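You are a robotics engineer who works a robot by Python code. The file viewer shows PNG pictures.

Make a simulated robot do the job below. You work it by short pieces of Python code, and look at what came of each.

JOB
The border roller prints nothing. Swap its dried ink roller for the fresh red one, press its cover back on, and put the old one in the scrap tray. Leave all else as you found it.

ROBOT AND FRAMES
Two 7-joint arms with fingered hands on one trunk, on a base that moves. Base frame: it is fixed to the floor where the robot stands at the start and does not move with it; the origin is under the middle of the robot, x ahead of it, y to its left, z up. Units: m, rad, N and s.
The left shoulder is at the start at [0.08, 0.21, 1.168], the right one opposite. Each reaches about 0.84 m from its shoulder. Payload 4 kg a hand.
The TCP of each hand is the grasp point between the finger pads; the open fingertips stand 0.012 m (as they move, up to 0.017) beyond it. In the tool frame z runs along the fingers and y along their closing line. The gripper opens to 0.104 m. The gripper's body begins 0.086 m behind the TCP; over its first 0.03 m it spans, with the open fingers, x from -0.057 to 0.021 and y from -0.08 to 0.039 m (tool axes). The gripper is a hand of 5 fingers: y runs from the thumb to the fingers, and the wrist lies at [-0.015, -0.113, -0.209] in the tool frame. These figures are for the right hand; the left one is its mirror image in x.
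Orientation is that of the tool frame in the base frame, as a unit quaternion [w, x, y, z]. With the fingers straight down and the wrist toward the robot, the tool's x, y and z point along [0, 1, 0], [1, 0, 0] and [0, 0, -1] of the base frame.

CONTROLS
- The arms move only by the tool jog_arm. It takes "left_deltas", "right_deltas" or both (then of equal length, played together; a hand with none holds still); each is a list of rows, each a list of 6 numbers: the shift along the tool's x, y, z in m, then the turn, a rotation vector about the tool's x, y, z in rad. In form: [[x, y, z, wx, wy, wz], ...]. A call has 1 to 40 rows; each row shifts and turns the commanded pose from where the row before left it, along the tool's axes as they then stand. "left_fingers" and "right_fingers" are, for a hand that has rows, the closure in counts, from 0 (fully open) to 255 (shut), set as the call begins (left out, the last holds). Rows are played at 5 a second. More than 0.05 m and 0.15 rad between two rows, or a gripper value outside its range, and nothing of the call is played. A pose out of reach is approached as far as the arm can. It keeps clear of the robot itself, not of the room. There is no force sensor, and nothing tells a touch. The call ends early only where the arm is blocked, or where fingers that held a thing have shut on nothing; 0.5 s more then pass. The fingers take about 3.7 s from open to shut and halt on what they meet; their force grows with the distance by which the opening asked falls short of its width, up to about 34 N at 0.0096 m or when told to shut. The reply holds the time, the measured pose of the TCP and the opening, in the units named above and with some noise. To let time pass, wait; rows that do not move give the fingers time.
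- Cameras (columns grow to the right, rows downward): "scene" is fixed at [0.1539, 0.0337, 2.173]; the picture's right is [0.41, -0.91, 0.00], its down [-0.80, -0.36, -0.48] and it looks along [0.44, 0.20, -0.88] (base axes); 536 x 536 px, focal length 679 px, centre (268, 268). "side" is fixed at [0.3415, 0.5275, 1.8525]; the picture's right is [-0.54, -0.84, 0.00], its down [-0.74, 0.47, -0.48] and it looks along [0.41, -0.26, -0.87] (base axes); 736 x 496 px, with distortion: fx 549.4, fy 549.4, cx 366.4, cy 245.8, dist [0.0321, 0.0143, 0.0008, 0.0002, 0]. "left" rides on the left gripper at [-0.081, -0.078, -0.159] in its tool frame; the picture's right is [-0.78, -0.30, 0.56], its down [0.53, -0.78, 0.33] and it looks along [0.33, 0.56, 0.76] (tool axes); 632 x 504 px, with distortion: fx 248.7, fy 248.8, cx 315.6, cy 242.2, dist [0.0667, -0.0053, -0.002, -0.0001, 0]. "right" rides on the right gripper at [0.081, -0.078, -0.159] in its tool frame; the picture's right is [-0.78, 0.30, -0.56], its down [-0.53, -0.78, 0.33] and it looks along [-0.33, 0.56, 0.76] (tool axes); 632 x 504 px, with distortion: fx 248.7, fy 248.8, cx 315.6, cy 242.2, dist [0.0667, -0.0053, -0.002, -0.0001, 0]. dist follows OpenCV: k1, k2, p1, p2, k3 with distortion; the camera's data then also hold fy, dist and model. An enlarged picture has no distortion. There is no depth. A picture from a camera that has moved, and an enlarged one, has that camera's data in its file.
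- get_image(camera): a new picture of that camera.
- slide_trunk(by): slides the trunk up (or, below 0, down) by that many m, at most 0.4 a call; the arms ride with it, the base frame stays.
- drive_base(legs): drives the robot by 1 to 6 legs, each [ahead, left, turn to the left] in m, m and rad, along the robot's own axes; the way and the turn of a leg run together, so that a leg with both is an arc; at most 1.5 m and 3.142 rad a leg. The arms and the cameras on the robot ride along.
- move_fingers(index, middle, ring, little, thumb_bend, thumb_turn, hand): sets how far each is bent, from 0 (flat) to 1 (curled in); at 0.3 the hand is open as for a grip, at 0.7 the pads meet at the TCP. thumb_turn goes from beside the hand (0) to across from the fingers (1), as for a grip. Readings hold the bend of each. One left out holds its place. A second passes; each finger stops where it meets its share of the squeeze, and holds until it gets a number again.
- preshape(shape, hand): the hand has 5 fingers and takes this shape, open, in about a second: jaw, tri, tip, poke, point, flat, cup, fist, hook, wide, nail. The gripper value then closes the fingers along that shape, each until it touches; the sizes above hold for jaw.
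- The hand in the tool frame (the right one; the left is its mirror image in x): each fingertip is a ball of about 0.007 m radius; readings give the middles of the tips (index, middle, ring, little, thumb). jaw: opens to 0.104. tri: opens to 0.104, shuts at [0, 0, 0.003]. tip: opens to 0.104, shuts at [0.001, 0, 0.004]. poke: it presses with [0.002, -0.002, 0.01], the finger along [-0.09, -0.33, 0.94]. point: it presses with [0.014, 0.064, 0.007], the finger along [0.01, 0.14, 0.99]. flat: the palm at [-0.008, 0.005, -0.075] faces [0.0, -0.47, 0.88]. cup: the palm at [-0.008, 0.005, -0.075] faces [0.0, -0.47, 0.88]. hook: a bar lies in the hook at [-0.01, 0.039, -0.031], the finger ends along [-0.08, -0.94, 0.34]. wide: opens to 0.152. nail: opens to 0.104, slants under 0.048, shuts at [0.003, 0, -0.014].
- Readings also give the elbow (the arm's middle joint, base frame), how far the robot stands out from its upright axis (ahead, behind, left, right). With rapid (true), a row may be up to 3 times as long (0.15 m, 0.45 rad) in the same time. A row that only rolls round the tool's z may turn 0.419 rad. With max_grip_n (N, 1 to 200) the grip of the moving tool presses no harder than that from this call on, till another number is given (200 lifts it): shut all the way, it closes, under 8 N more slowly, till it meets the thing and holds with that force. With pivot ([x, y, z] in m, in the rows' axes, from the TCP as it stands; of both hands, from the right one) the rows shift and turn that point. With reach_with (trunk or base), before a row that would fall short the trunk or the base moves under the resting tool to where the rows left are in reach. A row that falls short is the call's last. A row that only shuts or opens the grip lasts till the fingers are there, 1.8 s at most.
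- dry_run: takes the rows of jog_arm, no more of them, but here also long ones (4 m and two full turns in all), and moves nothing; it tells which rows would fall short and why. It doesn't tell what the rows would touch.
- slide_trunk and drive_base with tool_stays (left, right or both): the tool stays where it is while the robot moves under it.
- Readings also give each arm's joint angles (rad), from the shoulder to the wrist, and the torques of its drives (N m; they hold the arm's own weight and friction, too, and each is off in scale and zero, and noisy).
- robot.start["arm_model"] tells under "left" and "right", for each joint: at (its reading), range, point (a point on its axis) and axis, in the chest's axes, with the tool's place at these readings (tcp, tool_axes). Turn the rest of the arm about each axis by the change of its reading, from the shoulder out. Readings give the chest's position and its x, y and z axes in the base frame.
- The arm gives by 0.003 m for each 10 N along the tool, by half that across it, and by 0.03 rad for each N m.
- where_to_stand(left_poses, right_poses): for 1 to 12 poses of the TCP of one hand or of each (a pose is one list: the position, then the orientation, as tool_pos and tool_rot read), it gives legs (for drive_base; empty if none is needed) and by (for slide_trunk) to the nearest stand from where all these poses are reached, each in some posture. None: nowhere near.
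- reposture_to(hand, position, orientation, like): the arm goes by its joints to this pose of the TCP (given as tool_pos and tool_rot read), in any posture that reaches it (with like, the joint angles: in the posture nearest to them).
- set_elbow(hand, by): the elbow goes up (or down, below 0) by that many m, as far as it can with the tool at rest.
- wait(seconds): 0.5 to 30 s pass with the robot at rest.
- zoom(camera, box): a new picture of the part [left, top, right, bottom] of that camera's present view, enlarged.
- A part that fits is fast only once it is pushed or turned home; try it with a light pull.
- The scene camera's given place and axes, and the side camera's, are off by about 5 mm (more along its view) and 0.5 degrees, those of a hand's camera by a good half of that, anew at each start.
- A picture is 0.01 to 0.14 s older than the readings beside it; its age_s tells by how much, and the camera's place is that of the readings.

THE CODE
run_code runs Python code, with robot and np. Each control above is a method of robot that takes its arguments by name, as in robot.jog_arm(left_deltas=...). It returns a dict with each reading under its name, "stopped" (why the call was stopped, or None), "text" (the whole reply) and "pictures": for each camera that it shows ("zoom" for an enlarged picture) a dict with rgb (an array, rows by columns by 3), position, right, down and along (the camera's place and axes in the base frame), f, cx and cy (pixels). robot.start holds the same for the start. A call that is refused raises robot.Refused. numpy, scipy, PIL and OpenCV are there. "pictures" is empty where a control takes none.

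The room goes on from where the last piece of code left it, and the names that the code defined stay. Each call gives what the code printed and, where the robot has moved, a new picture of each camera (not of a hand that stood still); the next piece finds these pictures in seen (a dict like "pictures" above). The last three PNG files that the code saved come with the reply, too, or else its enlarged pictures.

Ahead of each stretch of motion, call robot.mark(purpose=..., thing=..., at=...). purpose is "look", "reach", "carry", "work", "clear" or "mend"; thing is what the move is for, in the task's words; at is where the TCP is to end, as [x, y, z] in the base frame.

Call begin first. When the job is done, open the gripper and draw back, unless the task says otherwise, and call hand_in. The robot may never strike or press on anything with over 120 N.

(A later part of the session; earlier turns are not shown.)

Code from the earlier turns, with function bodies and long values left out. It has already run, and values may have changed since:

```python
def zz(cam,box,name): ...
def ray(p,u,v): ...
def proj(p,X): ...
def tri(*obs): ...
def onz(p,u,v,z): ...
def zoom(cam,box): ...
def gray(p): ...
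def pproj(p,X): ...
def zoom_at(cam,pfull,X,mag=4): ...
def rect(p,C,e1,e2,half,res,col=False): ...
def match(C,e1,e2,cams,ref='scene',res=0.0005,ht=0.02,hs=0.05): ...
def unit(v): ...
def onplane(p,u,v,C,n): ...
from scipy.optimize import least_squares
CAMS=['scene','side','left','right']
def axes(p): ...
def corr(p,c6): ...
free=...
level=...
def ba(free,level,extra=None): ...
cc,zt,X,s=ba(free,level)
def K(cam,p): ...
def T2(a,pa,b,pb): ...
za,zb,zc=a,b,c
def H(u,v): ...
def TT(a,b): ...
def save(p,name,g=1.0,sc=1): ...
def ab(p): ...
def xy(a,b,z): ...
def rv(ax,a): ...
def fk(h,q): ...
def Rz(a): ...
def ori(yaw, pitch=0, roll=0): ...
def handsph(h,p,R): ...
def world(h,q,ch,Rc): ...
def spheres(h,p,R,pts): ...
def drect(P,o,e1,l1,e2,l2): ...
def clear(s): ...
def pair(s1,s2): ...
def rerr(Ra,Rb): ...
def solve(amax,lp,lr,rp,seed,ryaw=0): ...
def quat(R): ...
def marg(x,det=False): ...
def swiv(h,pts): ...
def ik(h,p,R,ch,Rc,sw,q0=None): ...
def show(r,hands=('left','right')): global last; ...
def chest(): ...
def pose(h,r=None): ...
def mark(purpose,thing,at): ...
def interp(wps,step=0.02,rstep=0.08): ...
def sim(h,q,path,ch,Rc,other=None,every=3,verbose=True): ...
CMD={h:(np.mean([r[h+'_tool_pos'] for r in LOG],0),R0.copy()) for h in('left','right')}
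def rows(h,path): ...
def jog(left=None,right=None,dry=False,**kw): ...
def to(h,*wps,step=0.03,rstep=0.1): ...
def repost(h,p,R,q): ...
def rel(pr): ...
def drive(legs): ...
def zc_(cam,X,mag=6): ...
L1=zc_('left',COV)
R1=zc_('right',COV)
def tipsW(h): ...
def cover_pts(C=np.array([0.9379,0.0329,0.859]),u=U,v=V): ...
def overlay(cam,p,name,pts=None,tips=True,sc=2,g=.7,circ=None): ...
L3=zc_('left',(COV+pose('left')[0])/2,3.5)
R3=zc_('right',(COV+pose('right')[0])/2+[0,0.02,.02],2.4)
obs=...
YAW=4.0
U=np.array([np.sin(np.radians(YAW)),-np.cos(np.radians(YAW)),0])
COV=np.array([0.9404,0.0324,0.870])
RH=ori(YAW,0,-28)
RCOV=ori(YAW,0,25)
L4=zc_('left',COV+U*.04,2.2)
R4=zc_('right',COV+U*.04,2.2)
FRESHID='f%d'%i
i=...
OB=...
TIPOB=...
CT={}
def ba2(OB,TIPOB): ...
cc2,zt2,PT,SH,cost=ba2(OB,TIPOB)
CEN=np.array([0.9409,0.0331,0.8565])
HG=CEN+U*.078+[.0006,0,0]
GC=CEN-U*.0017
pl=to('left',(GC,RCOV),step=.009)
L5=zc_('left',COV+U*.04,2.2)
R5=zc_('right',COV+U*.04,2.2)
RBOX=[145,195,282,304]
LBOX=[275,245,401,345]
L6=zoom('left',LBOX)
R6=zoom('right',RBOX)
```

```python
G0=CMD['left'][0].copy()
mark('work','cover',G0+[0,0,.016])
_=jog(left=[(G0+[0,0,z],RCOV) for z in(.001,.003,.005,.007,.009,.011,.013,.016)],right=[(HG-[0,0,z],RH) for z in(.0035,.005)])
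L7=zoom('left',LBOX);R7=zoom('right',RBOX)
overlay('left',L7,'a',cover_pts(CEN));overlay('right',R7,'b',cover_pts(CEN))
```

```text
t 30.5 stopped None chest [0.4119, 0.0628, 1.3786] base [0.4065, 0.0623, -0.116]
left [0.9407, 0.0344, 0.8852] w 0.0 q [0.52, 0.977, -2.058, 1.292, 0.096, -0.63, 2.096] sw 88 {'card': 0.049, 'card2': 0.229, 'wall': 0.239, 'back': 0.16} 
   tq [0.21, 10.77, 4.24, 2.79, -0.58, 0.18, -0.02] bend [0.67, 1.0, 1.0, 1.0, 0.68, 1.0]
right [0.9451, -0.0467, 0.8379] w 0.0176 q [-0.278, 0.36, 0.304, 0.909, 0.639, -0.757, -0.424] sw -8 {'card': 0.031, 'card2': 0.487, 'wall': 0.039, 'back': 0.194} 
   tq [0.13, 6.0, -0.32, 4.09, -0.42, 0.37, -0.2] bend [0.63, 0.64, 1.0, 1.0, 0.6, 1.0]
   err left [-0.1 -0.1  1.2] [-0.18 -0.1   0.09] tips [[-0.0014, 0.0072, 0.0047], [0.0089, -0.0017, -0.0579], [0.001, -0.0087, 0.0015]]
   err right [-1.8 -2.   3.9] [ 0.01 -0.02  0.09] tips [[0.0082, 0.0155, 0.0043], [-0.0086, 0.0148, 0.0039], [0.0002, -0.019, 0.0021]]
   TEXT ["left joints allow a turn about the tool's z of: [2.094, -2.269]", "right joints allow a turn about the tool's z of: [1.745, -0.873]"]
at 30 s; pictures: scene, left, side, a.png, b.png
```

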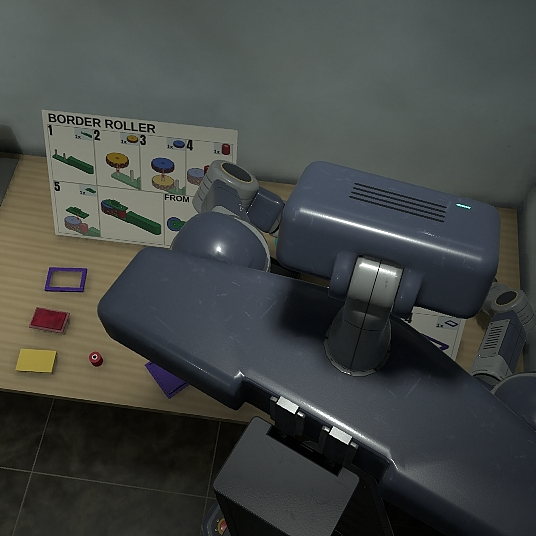

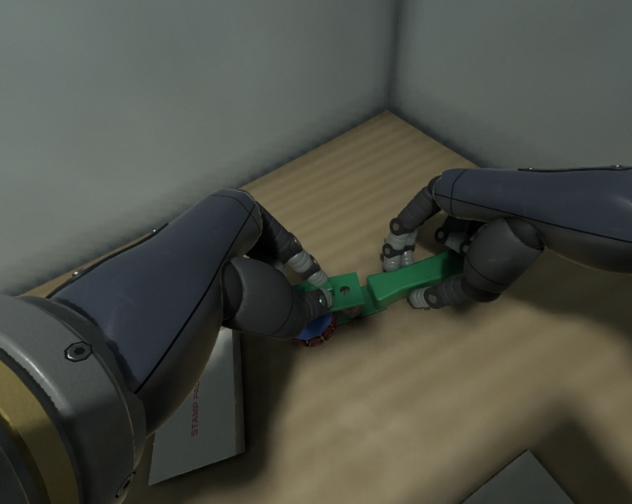

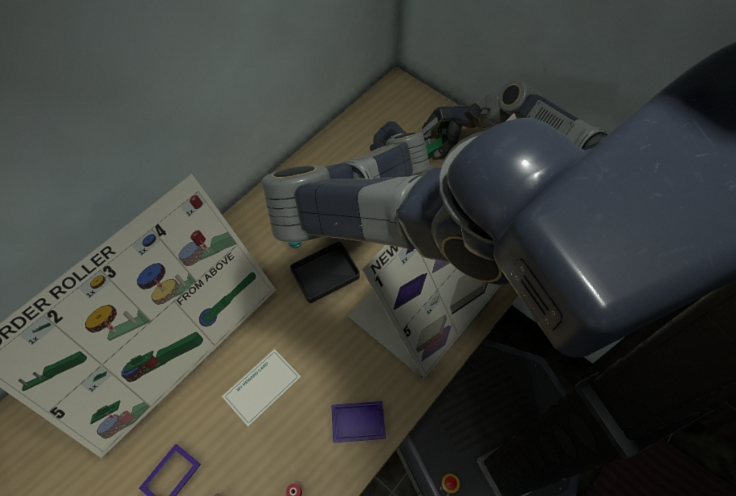

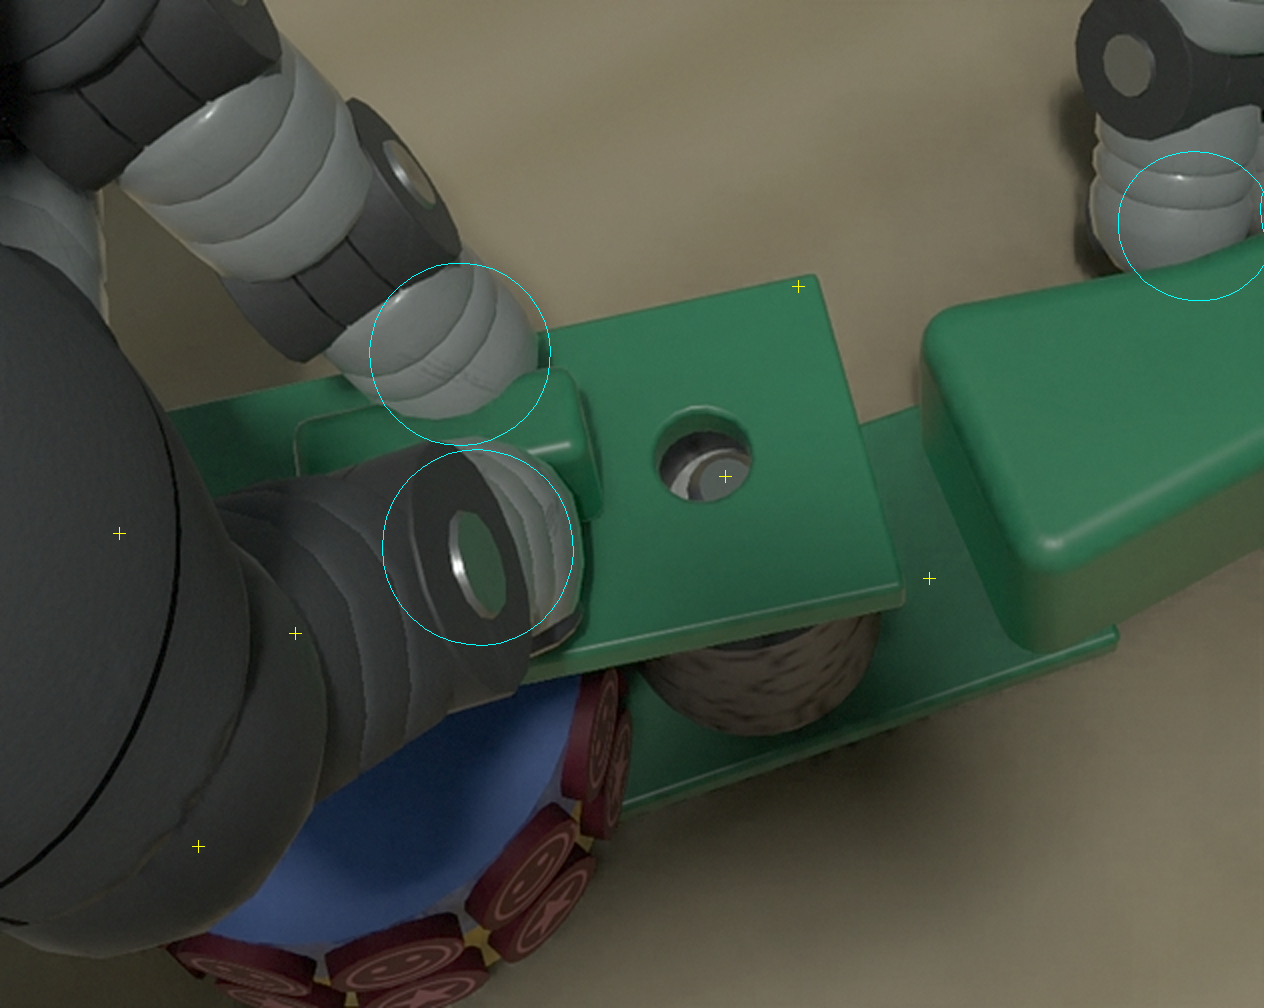

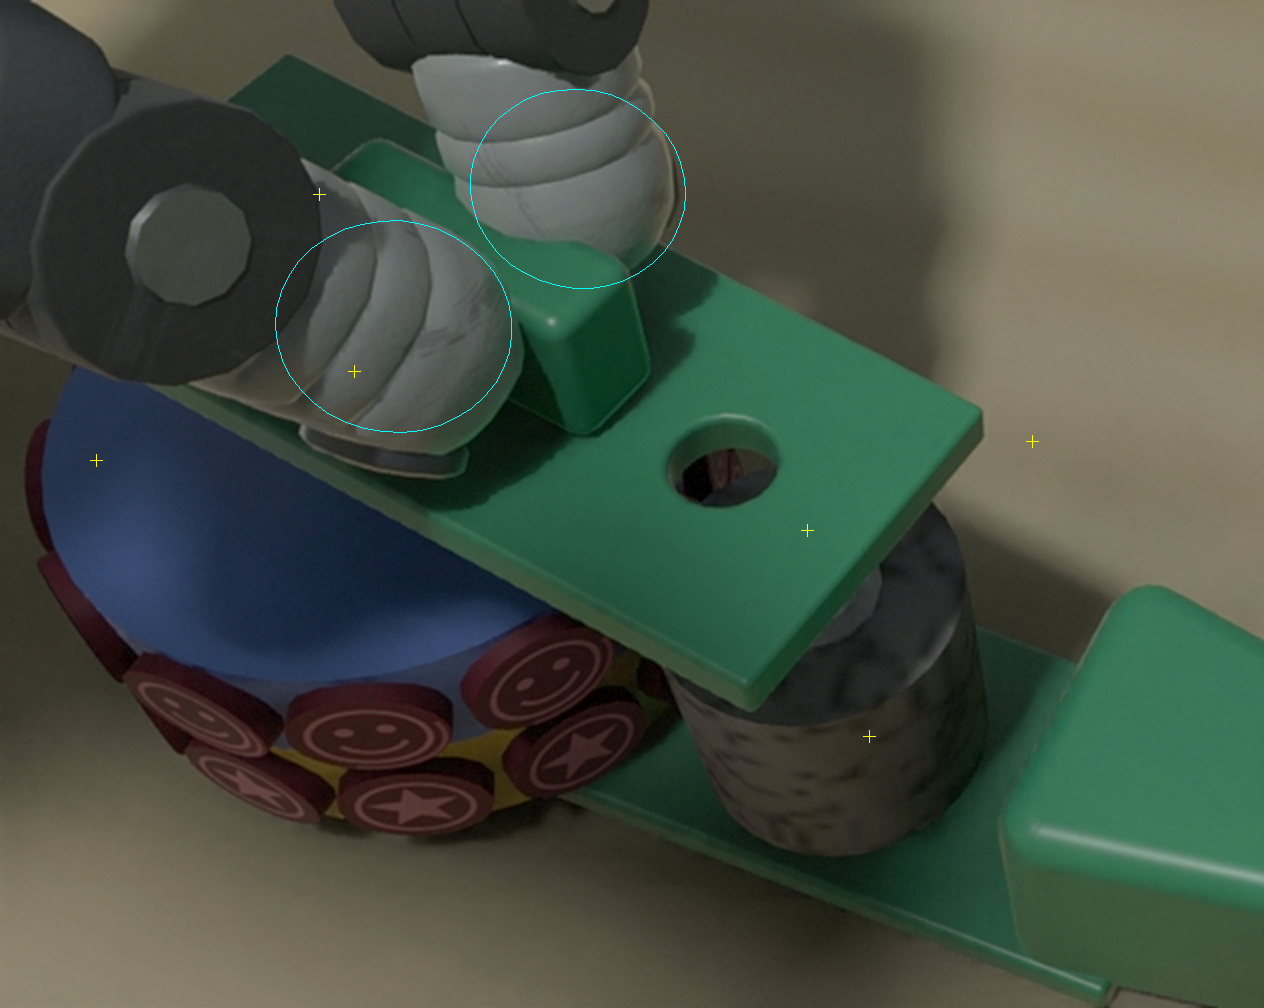

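```python
def TL_(pl,a,pr,b): return tri((K('left',pl),*H(*a)),(K('right',pr),*H(*b)))
for nm,pl,pr,pts in [('seated',L6,R6,[((792,231),(1030,476)),((918,533),(864,759)),((705,422),(804,553)),((578,438),(640,454))]),('lifted',L7,R7,[((816,275),(982,411)),((902,586),(750,684)),((703,453),(722,460)),((565,447),(553,322))])]:
    X=[TL_(pl,a,pr,b) for a,b in pts];print(nm,[(x[0],round(x[1][0],4)) for x in X])
PARK=np.array([1.017,0.072,0.8365])
ch,Rc=chest();spR=spheres('right',*world('right',np.array(last['right_joint angles']),ch,Rc)[:3])
pl=to('left',(PARK+[-.02,-.01,.05],RCOV),(PARK+[0,0,.025],RCOV),step=.02)+[(PARK+[0,0,z],RCOV) for z in(.012,.005,.002,0)]
q=sim('left',last['left_joint angles'],pl,ch,Rc,spR)
PIN2=np.array([0.9422,0.0136,0.8575])
for y,r_ in[(-15,20),(-20,20),(-15,25),(-10,25),(-20,10)]:
    print(y,r_);sim('left',q,interp([pl[-1],(PARK+[0,0,.05],RCOV),(PIN2+[0,0,.025],ori(YAW+y,0,r_)),(PIN2-[0,0,.01],ori(YAW+y,0,r_))]),ch,Rc,spR,verbose=False)
```

```text
seated [(array([0.9536, 0.0013, 0.8573]), np.float64(0.0003)), (array([0.9268, 0.0002, 0.8572]), np.float64(0.0002)), (array([0.9397, 0.0128, 0.8579]), np.float64(0.0003)), (array([0.9367, 0.0226, 0.8692]), np.float64(0.0002))]
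lifted [(array([0.951 , 0.0024, 0.8696]), np.float64(0.0004)), (array([0.9239, 0.0046, 0.8712]), np.float64(0.0003)), (array([0.9383, 0.0157, 0.8714]), np.float64(0.0004)), (array([0.9374, 0.0259, 0.8828]), np.float64(0.0003))]
   [ 0.93  -0.222  0.885] sw   91 [ 0.51  1.   -2.06  1.24  0.14 -0.58  2.08] {'card': 0.061, 'arm': 0.049} 
   [ 0.976 -0.214  0.887] sw   98 [ 0.47  1.07 -2.08  1.11  0.27 -0.44  2.03] {'arm': 0.079} 
   [ 0.998 -0.209  0.848] sw  100 [ 0.4   1.   -2.06  0.88  0.25 -0.3   2.02] {'back': 0.076} 
   [ 0.998 -0.209  0.836] sw   99 [ 0.38  0.96 -2.04  0.82  0.22 -0.27  2.03] {'back': 0.076} 
  min {'card': 0.061, 'card2': 0.221, 'wall': 0.241, 'back': 0.076, 'arm': 0.049}
-15 20
  min {'card': 0.065, 'card2': 0.223, 'wall': 0.213, 'back': 0.076, 'arm': 0.017}
-20 20
  min {'card': 0.074, 'card2': 0.223, 'wall': 0.21, 'back': 0.076, 'arm': 0.024}
-15 25
  min {'card': 0.064, 'card2': 0.223, 'wall': 0.217, 'back': 0.076, 'arm': 0.032}
-10 25
  min {'card': 0.054, 'card2': 0.223, 'wall': 0.22, 'back': 0.076, 'arm': 0.025}
-20 10
  min {'card': 0.063, 'card2': 0.223, 'wall': 0.202, 'back': 0.076, 'arm': -0.004}
at 30 s; pictures: none, as the robot has not moved
```

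```python
PARK=np.array([1.023,0.083,0.837])
pl=to('left',(PARK+[-.02,-.01,.05],RCOV),(PARK+[0,0,.025],RCOV),step=.02)+[(PARK+[0,0,z],RCOV) for z in(.012,.005,.002,0)]
mark('carry','cover',PARK)
_=jog(left=pl,right=[(HG-[0,0,.003],RH)])
L8=zoom('left',LBOX);R8=zc_('right',PARK,4)
overlay('left',L8,'a');overlay('right',R8,'b')
```

```text
t 32.8 stopped None chest [0.4122, 0.0614, 1.3785] base [0.4066, 0.0623, -0.116]
left [1.0241, 0.082, 0.8379] w 0.0 q [0.407, 0.969, -2.039, 0.826, 0.243, -0.251, 1.995] sw 99 {'card': 0.087, 'card2': 0.214, 'wall': 0.263, 'back': 0.068} 
   tq [0.45, 12.75, 3.3, 1.84, -0.32, 0.14, -0.07] bend [0.67, 1.0, 1.0, 1.0, 0.68, 1.0]
right [0.945, -0.0465, 0.8382] w 0.0177 q [-0.279, 0.358, 0.304, 0.915, 0.635, -0.756, -0.419] sw -8 {'card': 0.032, 'card2': 0.488, 'wall': 0.038, 'back': 0.195} 
   tq [-0.21, 7.36, -0.24, 4.57, 0.22, 0.22, -0.14] bend [0.63, 0.64, 1.0, 1.0, 0.6, 1.0]
   err left [ 1.1 -1.   0.9] [-0.26 -0.02  0.07] tips [[-0.0009, 0.0062, 0.0054], [0.0089, -0.0017, -0.0579], [0.0, -0.0096, 0.003]]
   err right [-1.9 -1.8  2.2] [-0.06 -0.1   0.07] tips [[0.0082, 0.0155, 0.0043], [-0.0092, 0.0161, 0.0048], [0.0002, -0.019, 0.0021]]
   TEXT ["left joints allow a turn about the tool's z of: [0.873, -1.396]", "right joints allow a turn about the tool's z of: [1.92, -0.873]"]
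at 33 s; pictures: scene, left, side, a.png, b.png
```

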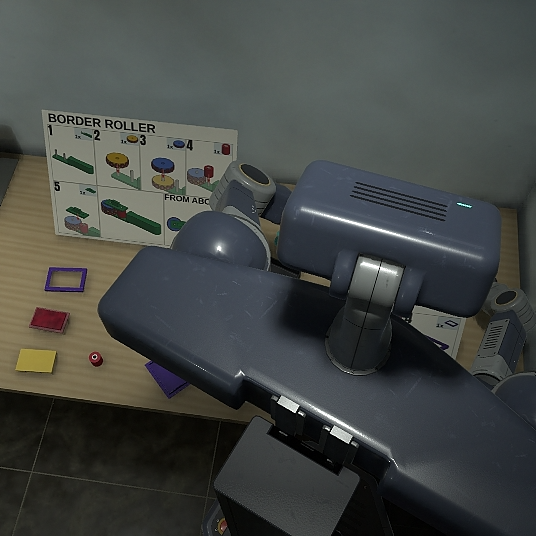

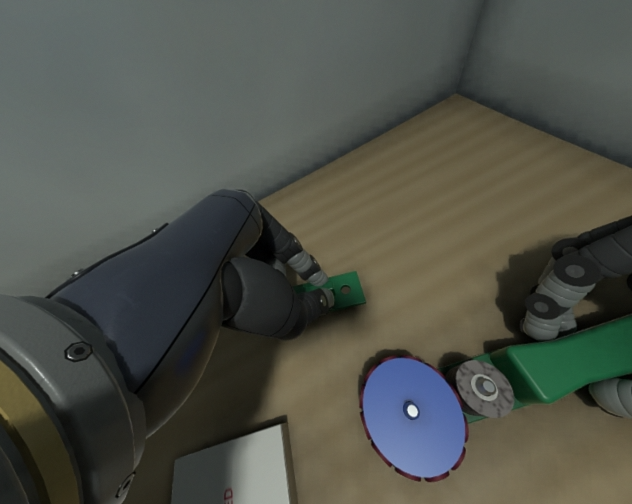

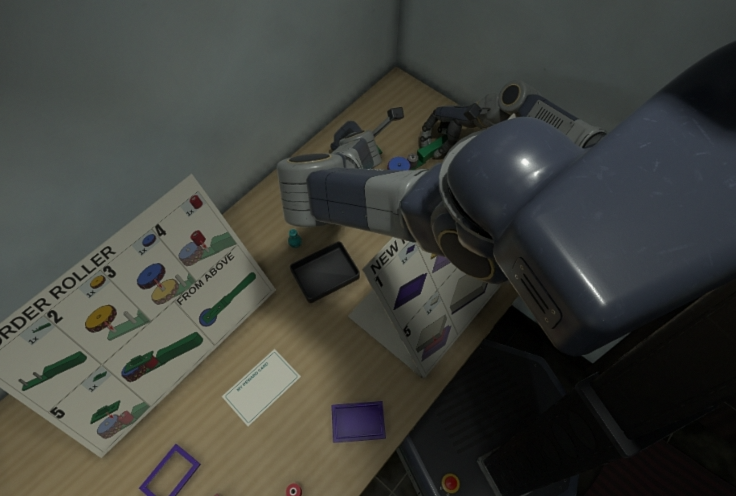

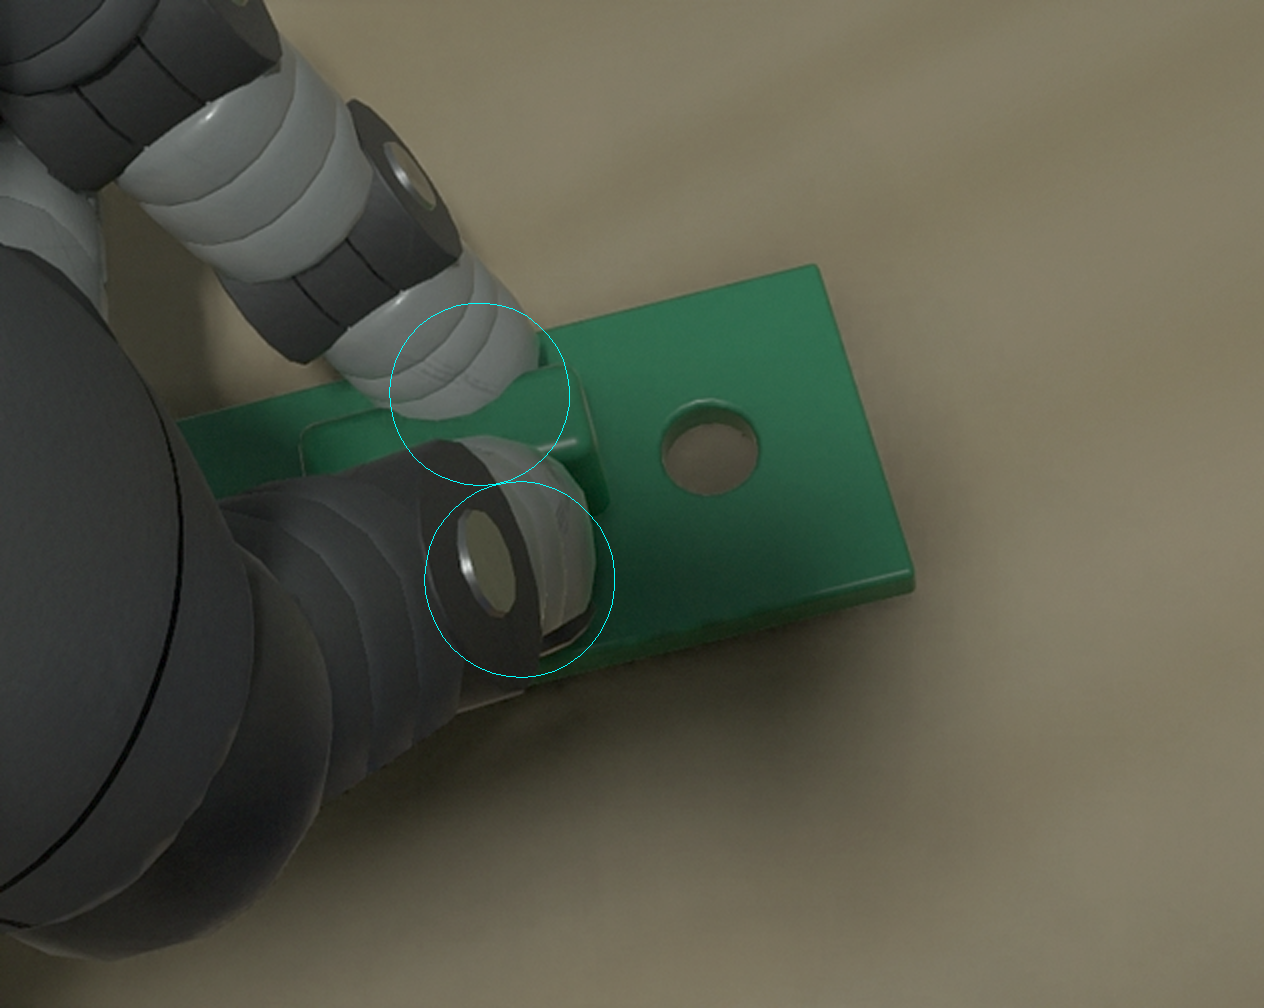

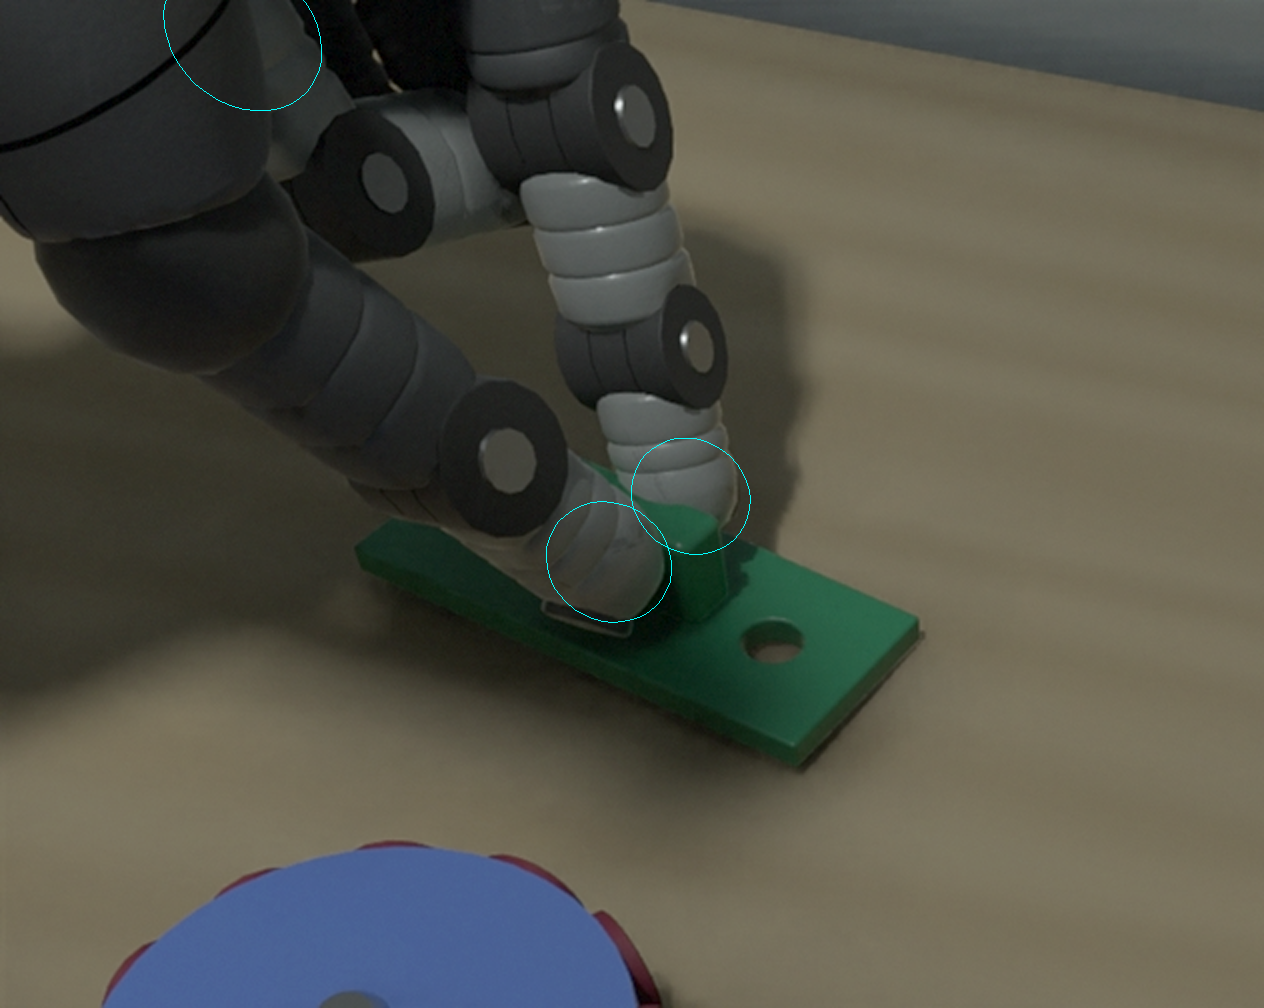

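```python
L9=zc_('left',PIN2-U*.015,2.8);R9=zoom('right',RBOX)
overlay('left',L9,'a',[PIN2,PIN2-U*.0385],False,circ=[(PIN2-[0,0,.007],.012)]);overlay('right',R9,'b',[PIN2,PIN2-U*.0385],False,circ=[(PIN2-[0,0,.007],.012)])
```

```text
at 33 s; pictures: a.png, b.png
```

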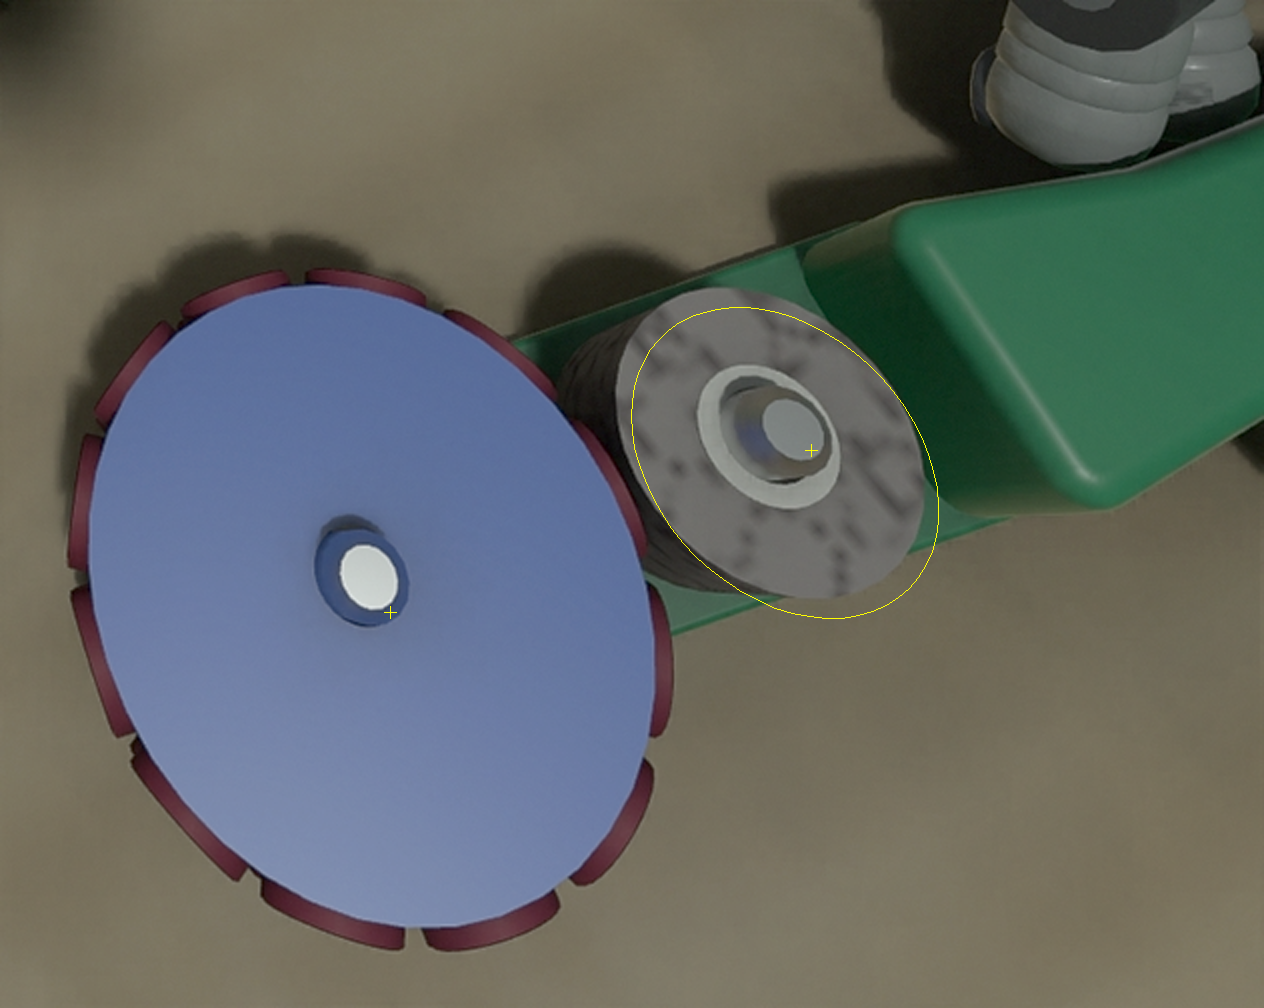

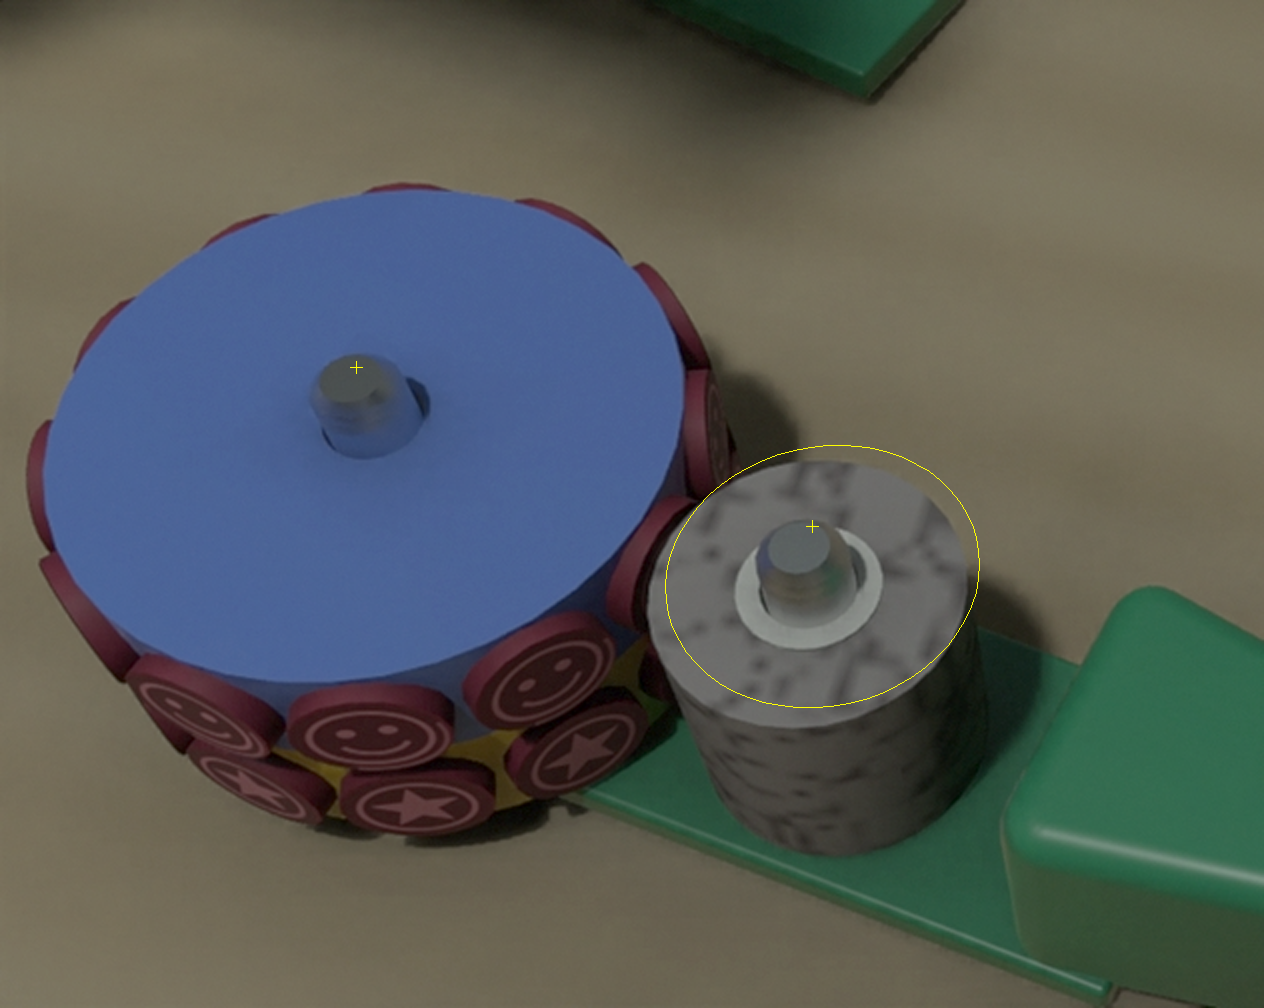

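```python
print(TL_(L9,(793,430),R9,(798,550)),TL_(L9,(369,577),R9,(349,379)))
PIN2=np.array([0.9415,0.0138,0.857])
RI=ori(YAW-8,0,25);TO=np.array([0,-.001,.0035])
GI=np.array([*PIN2[:2],.8435])-RI@TO
mark('clear','cover',PARK)
_=jog(left=[CMD['left']]*2,left_fingers=205)
mark('reach','dried ink roller',GI+[0,0,.02])
_=jog(left=to('left',(PARK+[0,0,.02],RCOV),(PARK+[-.012,-.012,.045],RCOV),(GI+[.008,.006,.04],RI),(GI+[0,0,.02],RI),step=.022),left_fingers=160)
L10=zoom('left',LBOX);R10=zoom('right',RBOX)
overlay('left',L10,'a',[PIN2],circ=[(PIN2-[0,0,.007],.012)]);overlay('right',R10,'b',[PIN2],circ=[(PIN2-[0,0,.007],.012)])
```

```text
(array([0.9425, 0.014 , 0.8548]), array([0.0015, 0.0015])) (array([0.9409, 0.053 , 0.8547]), array([0.0014, 0.0014]))
t 34.5 stopped None chest [0.4123, 0.0613, 1.3785] base [0.4065, 0.0623, -0.116]
left [1.024, 0.0818, 0.8376] w 0.0219 q [0.407, 0.967, -2.037, 0.824, 0.241, -0.251, 1.995] sw 99 {'card': 0.086, 'card2': 0.213, 'wall': 0.263, 'back': 0.068} 
   tq [0.29, 13.49, 3.32, 1.43, -0.26, 0.2, -0.03] bend [0.61, 0.94, 0.96, 0.96, 0.61, 1.0]
   err left [ 1.  -1.2  0.6] [-0.26 -0.02  0.07] tips [[0.0003, 0.0172, 0.0036], [0.0081, -0.004, -0.048], [-0.0002, -0.0184, 0.0028]]
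   TEXT ["left joints allow a turn about the tool's z of: [0.873, -1.396]"]
t 36.8 stopped None chest [0.4122, 0.0612, 1.3786] base [0.4066, 0.0623, -0.116]
left [0.943, 0.0144, 0.8671] w 0.039 q [0.45, 0.97, -2.059, 1.169, 0.124, -0.466, 2.012] sw 91 {'card': 0.056, 'card2': 0.229, 'wall': 0.223, 'back': 0.16} 
   tq [0.59, 11.77, 4.08, 2.82, -0.42, 0.2, -0.03] bend [0.55, 0.93, 0.95, 0.96, 0.54, 1.0]
   err left [ 0.4 -0.8  0.4] [-0.09 -0.25  0.24] tips [[0.0009, 0.0261, 0.0042], [0.0081, -0.004, -0.048], [0.0001, -0.0273, 0.0034]]
   TEXT ["left joints allow a turn about the tool's z of: [1.571, -1.92]"]
at 37 s; pictures: scene, left, side, a.png, b.png
```

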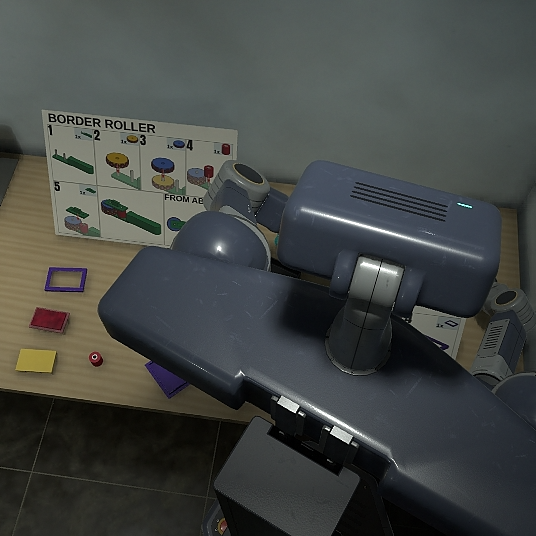

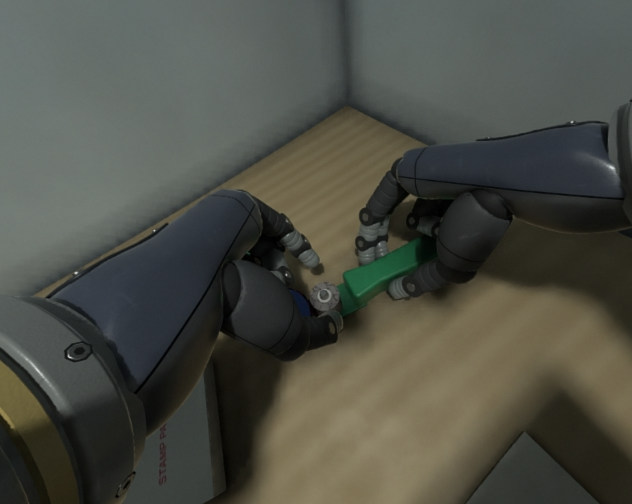

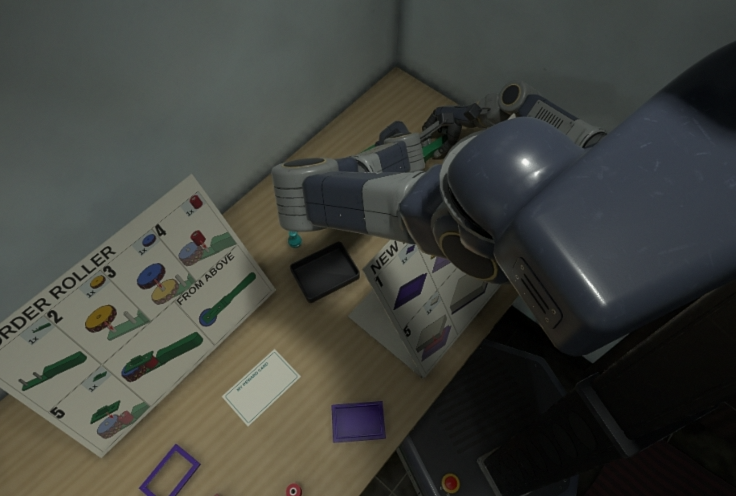

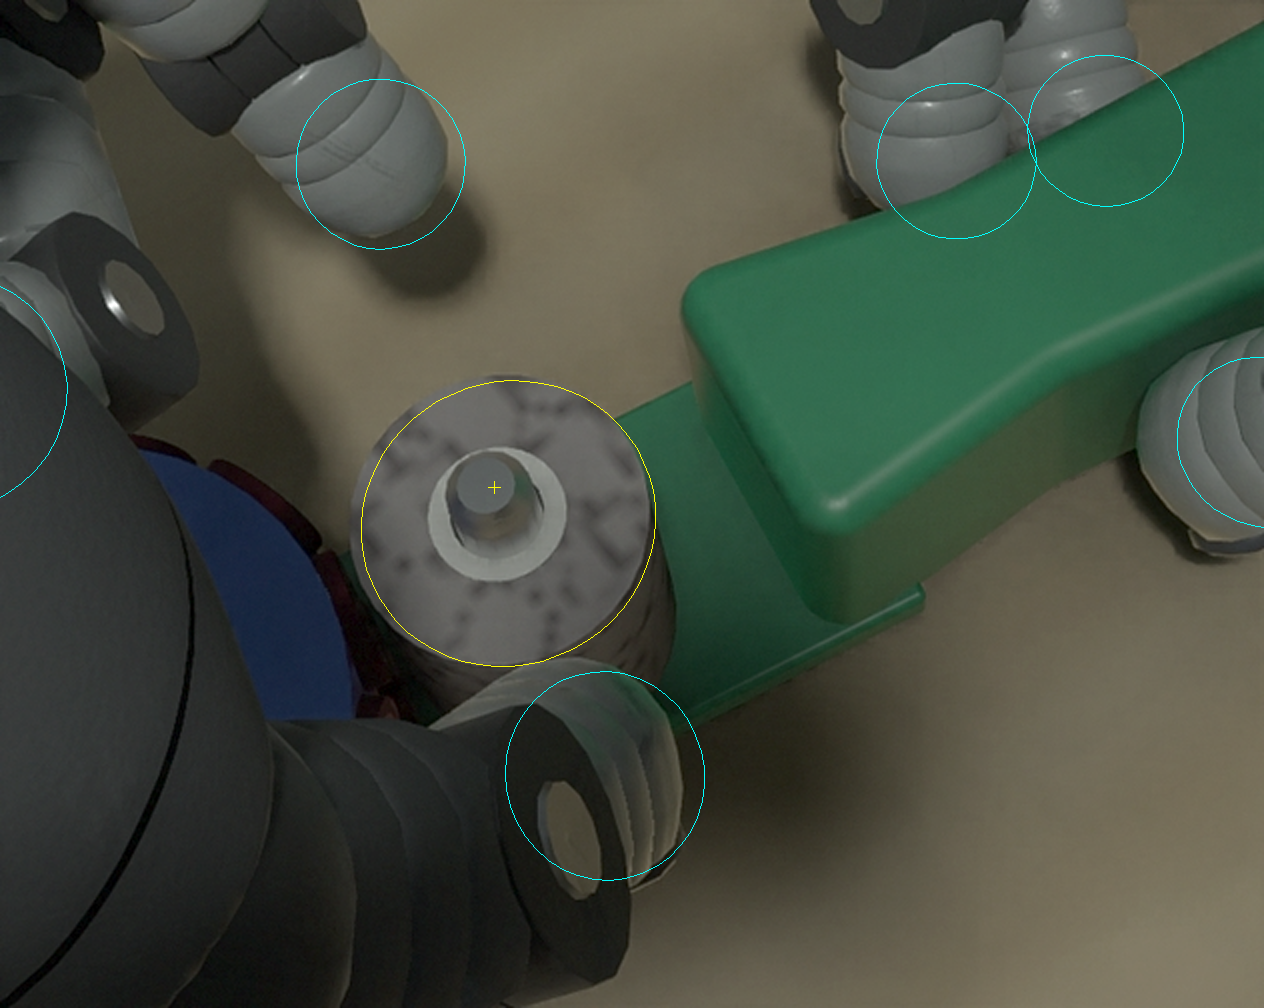

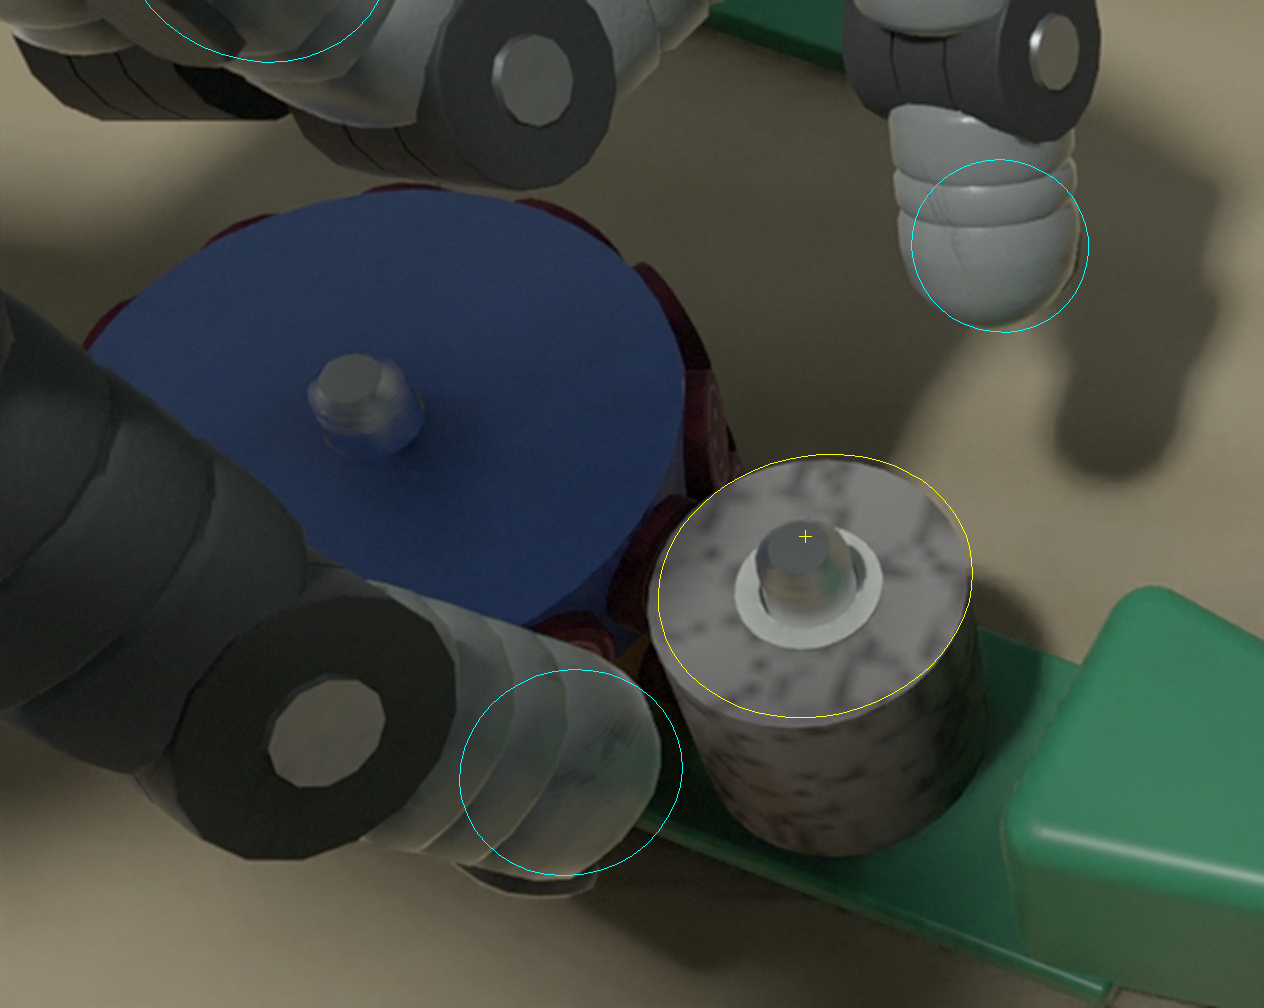

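```python
GI=GI+[0,-.0005,0]
mark('reach','dried ink roller',GI)
_=jog(left=to('left',(GI,RI),step=.011))
_=jog(left=[(GI,RI)]*3,left_fingers=255,max_grip_n=8)
L11=zoom('left',LBOX);R11=zoom('right',RBOX)
overlay('left',L11,'a',[PIN2],circ=[(PIN2-[0,0,.007],.012)]);overlay('right',R11,'b',[PIN2],circ=[(PIN2-[0,0,.007],.012)])
```

```text
t 37.5 stopped None chest [0.4122, 0.0612, 1.3786] base [0.4065, 0.0623, -0.116]
left [0.9427, 0.0139, 0.8491] w 0.039 q [0.429, 0.913, -2.032, 1.093, 0.077, -0.429, 2.014] sw 89 {'card': 0.048, 'card2': 0.231, 'wall': 0.222, 'back': 0.161} 
   tq [0.59, 11.01, 4.14, 2.9, -0.51, 0.08, 0.01] bend [0.55, 0.93, 0.95, 0.96, 0.54, 1.0]
   err left [ 0.1 -0.8  2.4] [-0.09 -0.13  0.05] tips [[0.0009, 0.0261, 0.0042], [0.0081, -0.004, -0.048], [0.0001, -0.0273, 0.0034]]
   TEXT ["left joints allow a turn about the tool's z of: [1.396, -1.92]"]
t 39.6 stopped None chest [0.4122, 0.0612, 1.3786] base [0.4066, 0.0623, -0.116]
left [0.9429, 0.0141, 0.8492] w 0.0183 q [0.429, 0.913, -2.032, 1.093, 0.075, -0.429, 2.014] sw 89 {'card': 0.048, 'card2': 0.231, 'wall': 0.222, 'back': 0.161} 
   tq [0.32, 11.15, 3.75, 2.8, -0.41, 0.19, -0.03] bend [0.63, 0.99, 1.0, 1.0, 0.61, 1.0]
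   err left [ 0.3 -0.6  2.5] [-0.09 -0.25  0.24] tips [[-0.0004, 0.0147, 0.0043], [0.0076, -0.0029, -0.0561], [0.0002, -0.0191, 0.0033]]
   TEXT ["left joints allow a turn about the tool's z of: [1.396, -1.92]"]
at 40 s; pictures: scene, left, side, a.png, b.png
```

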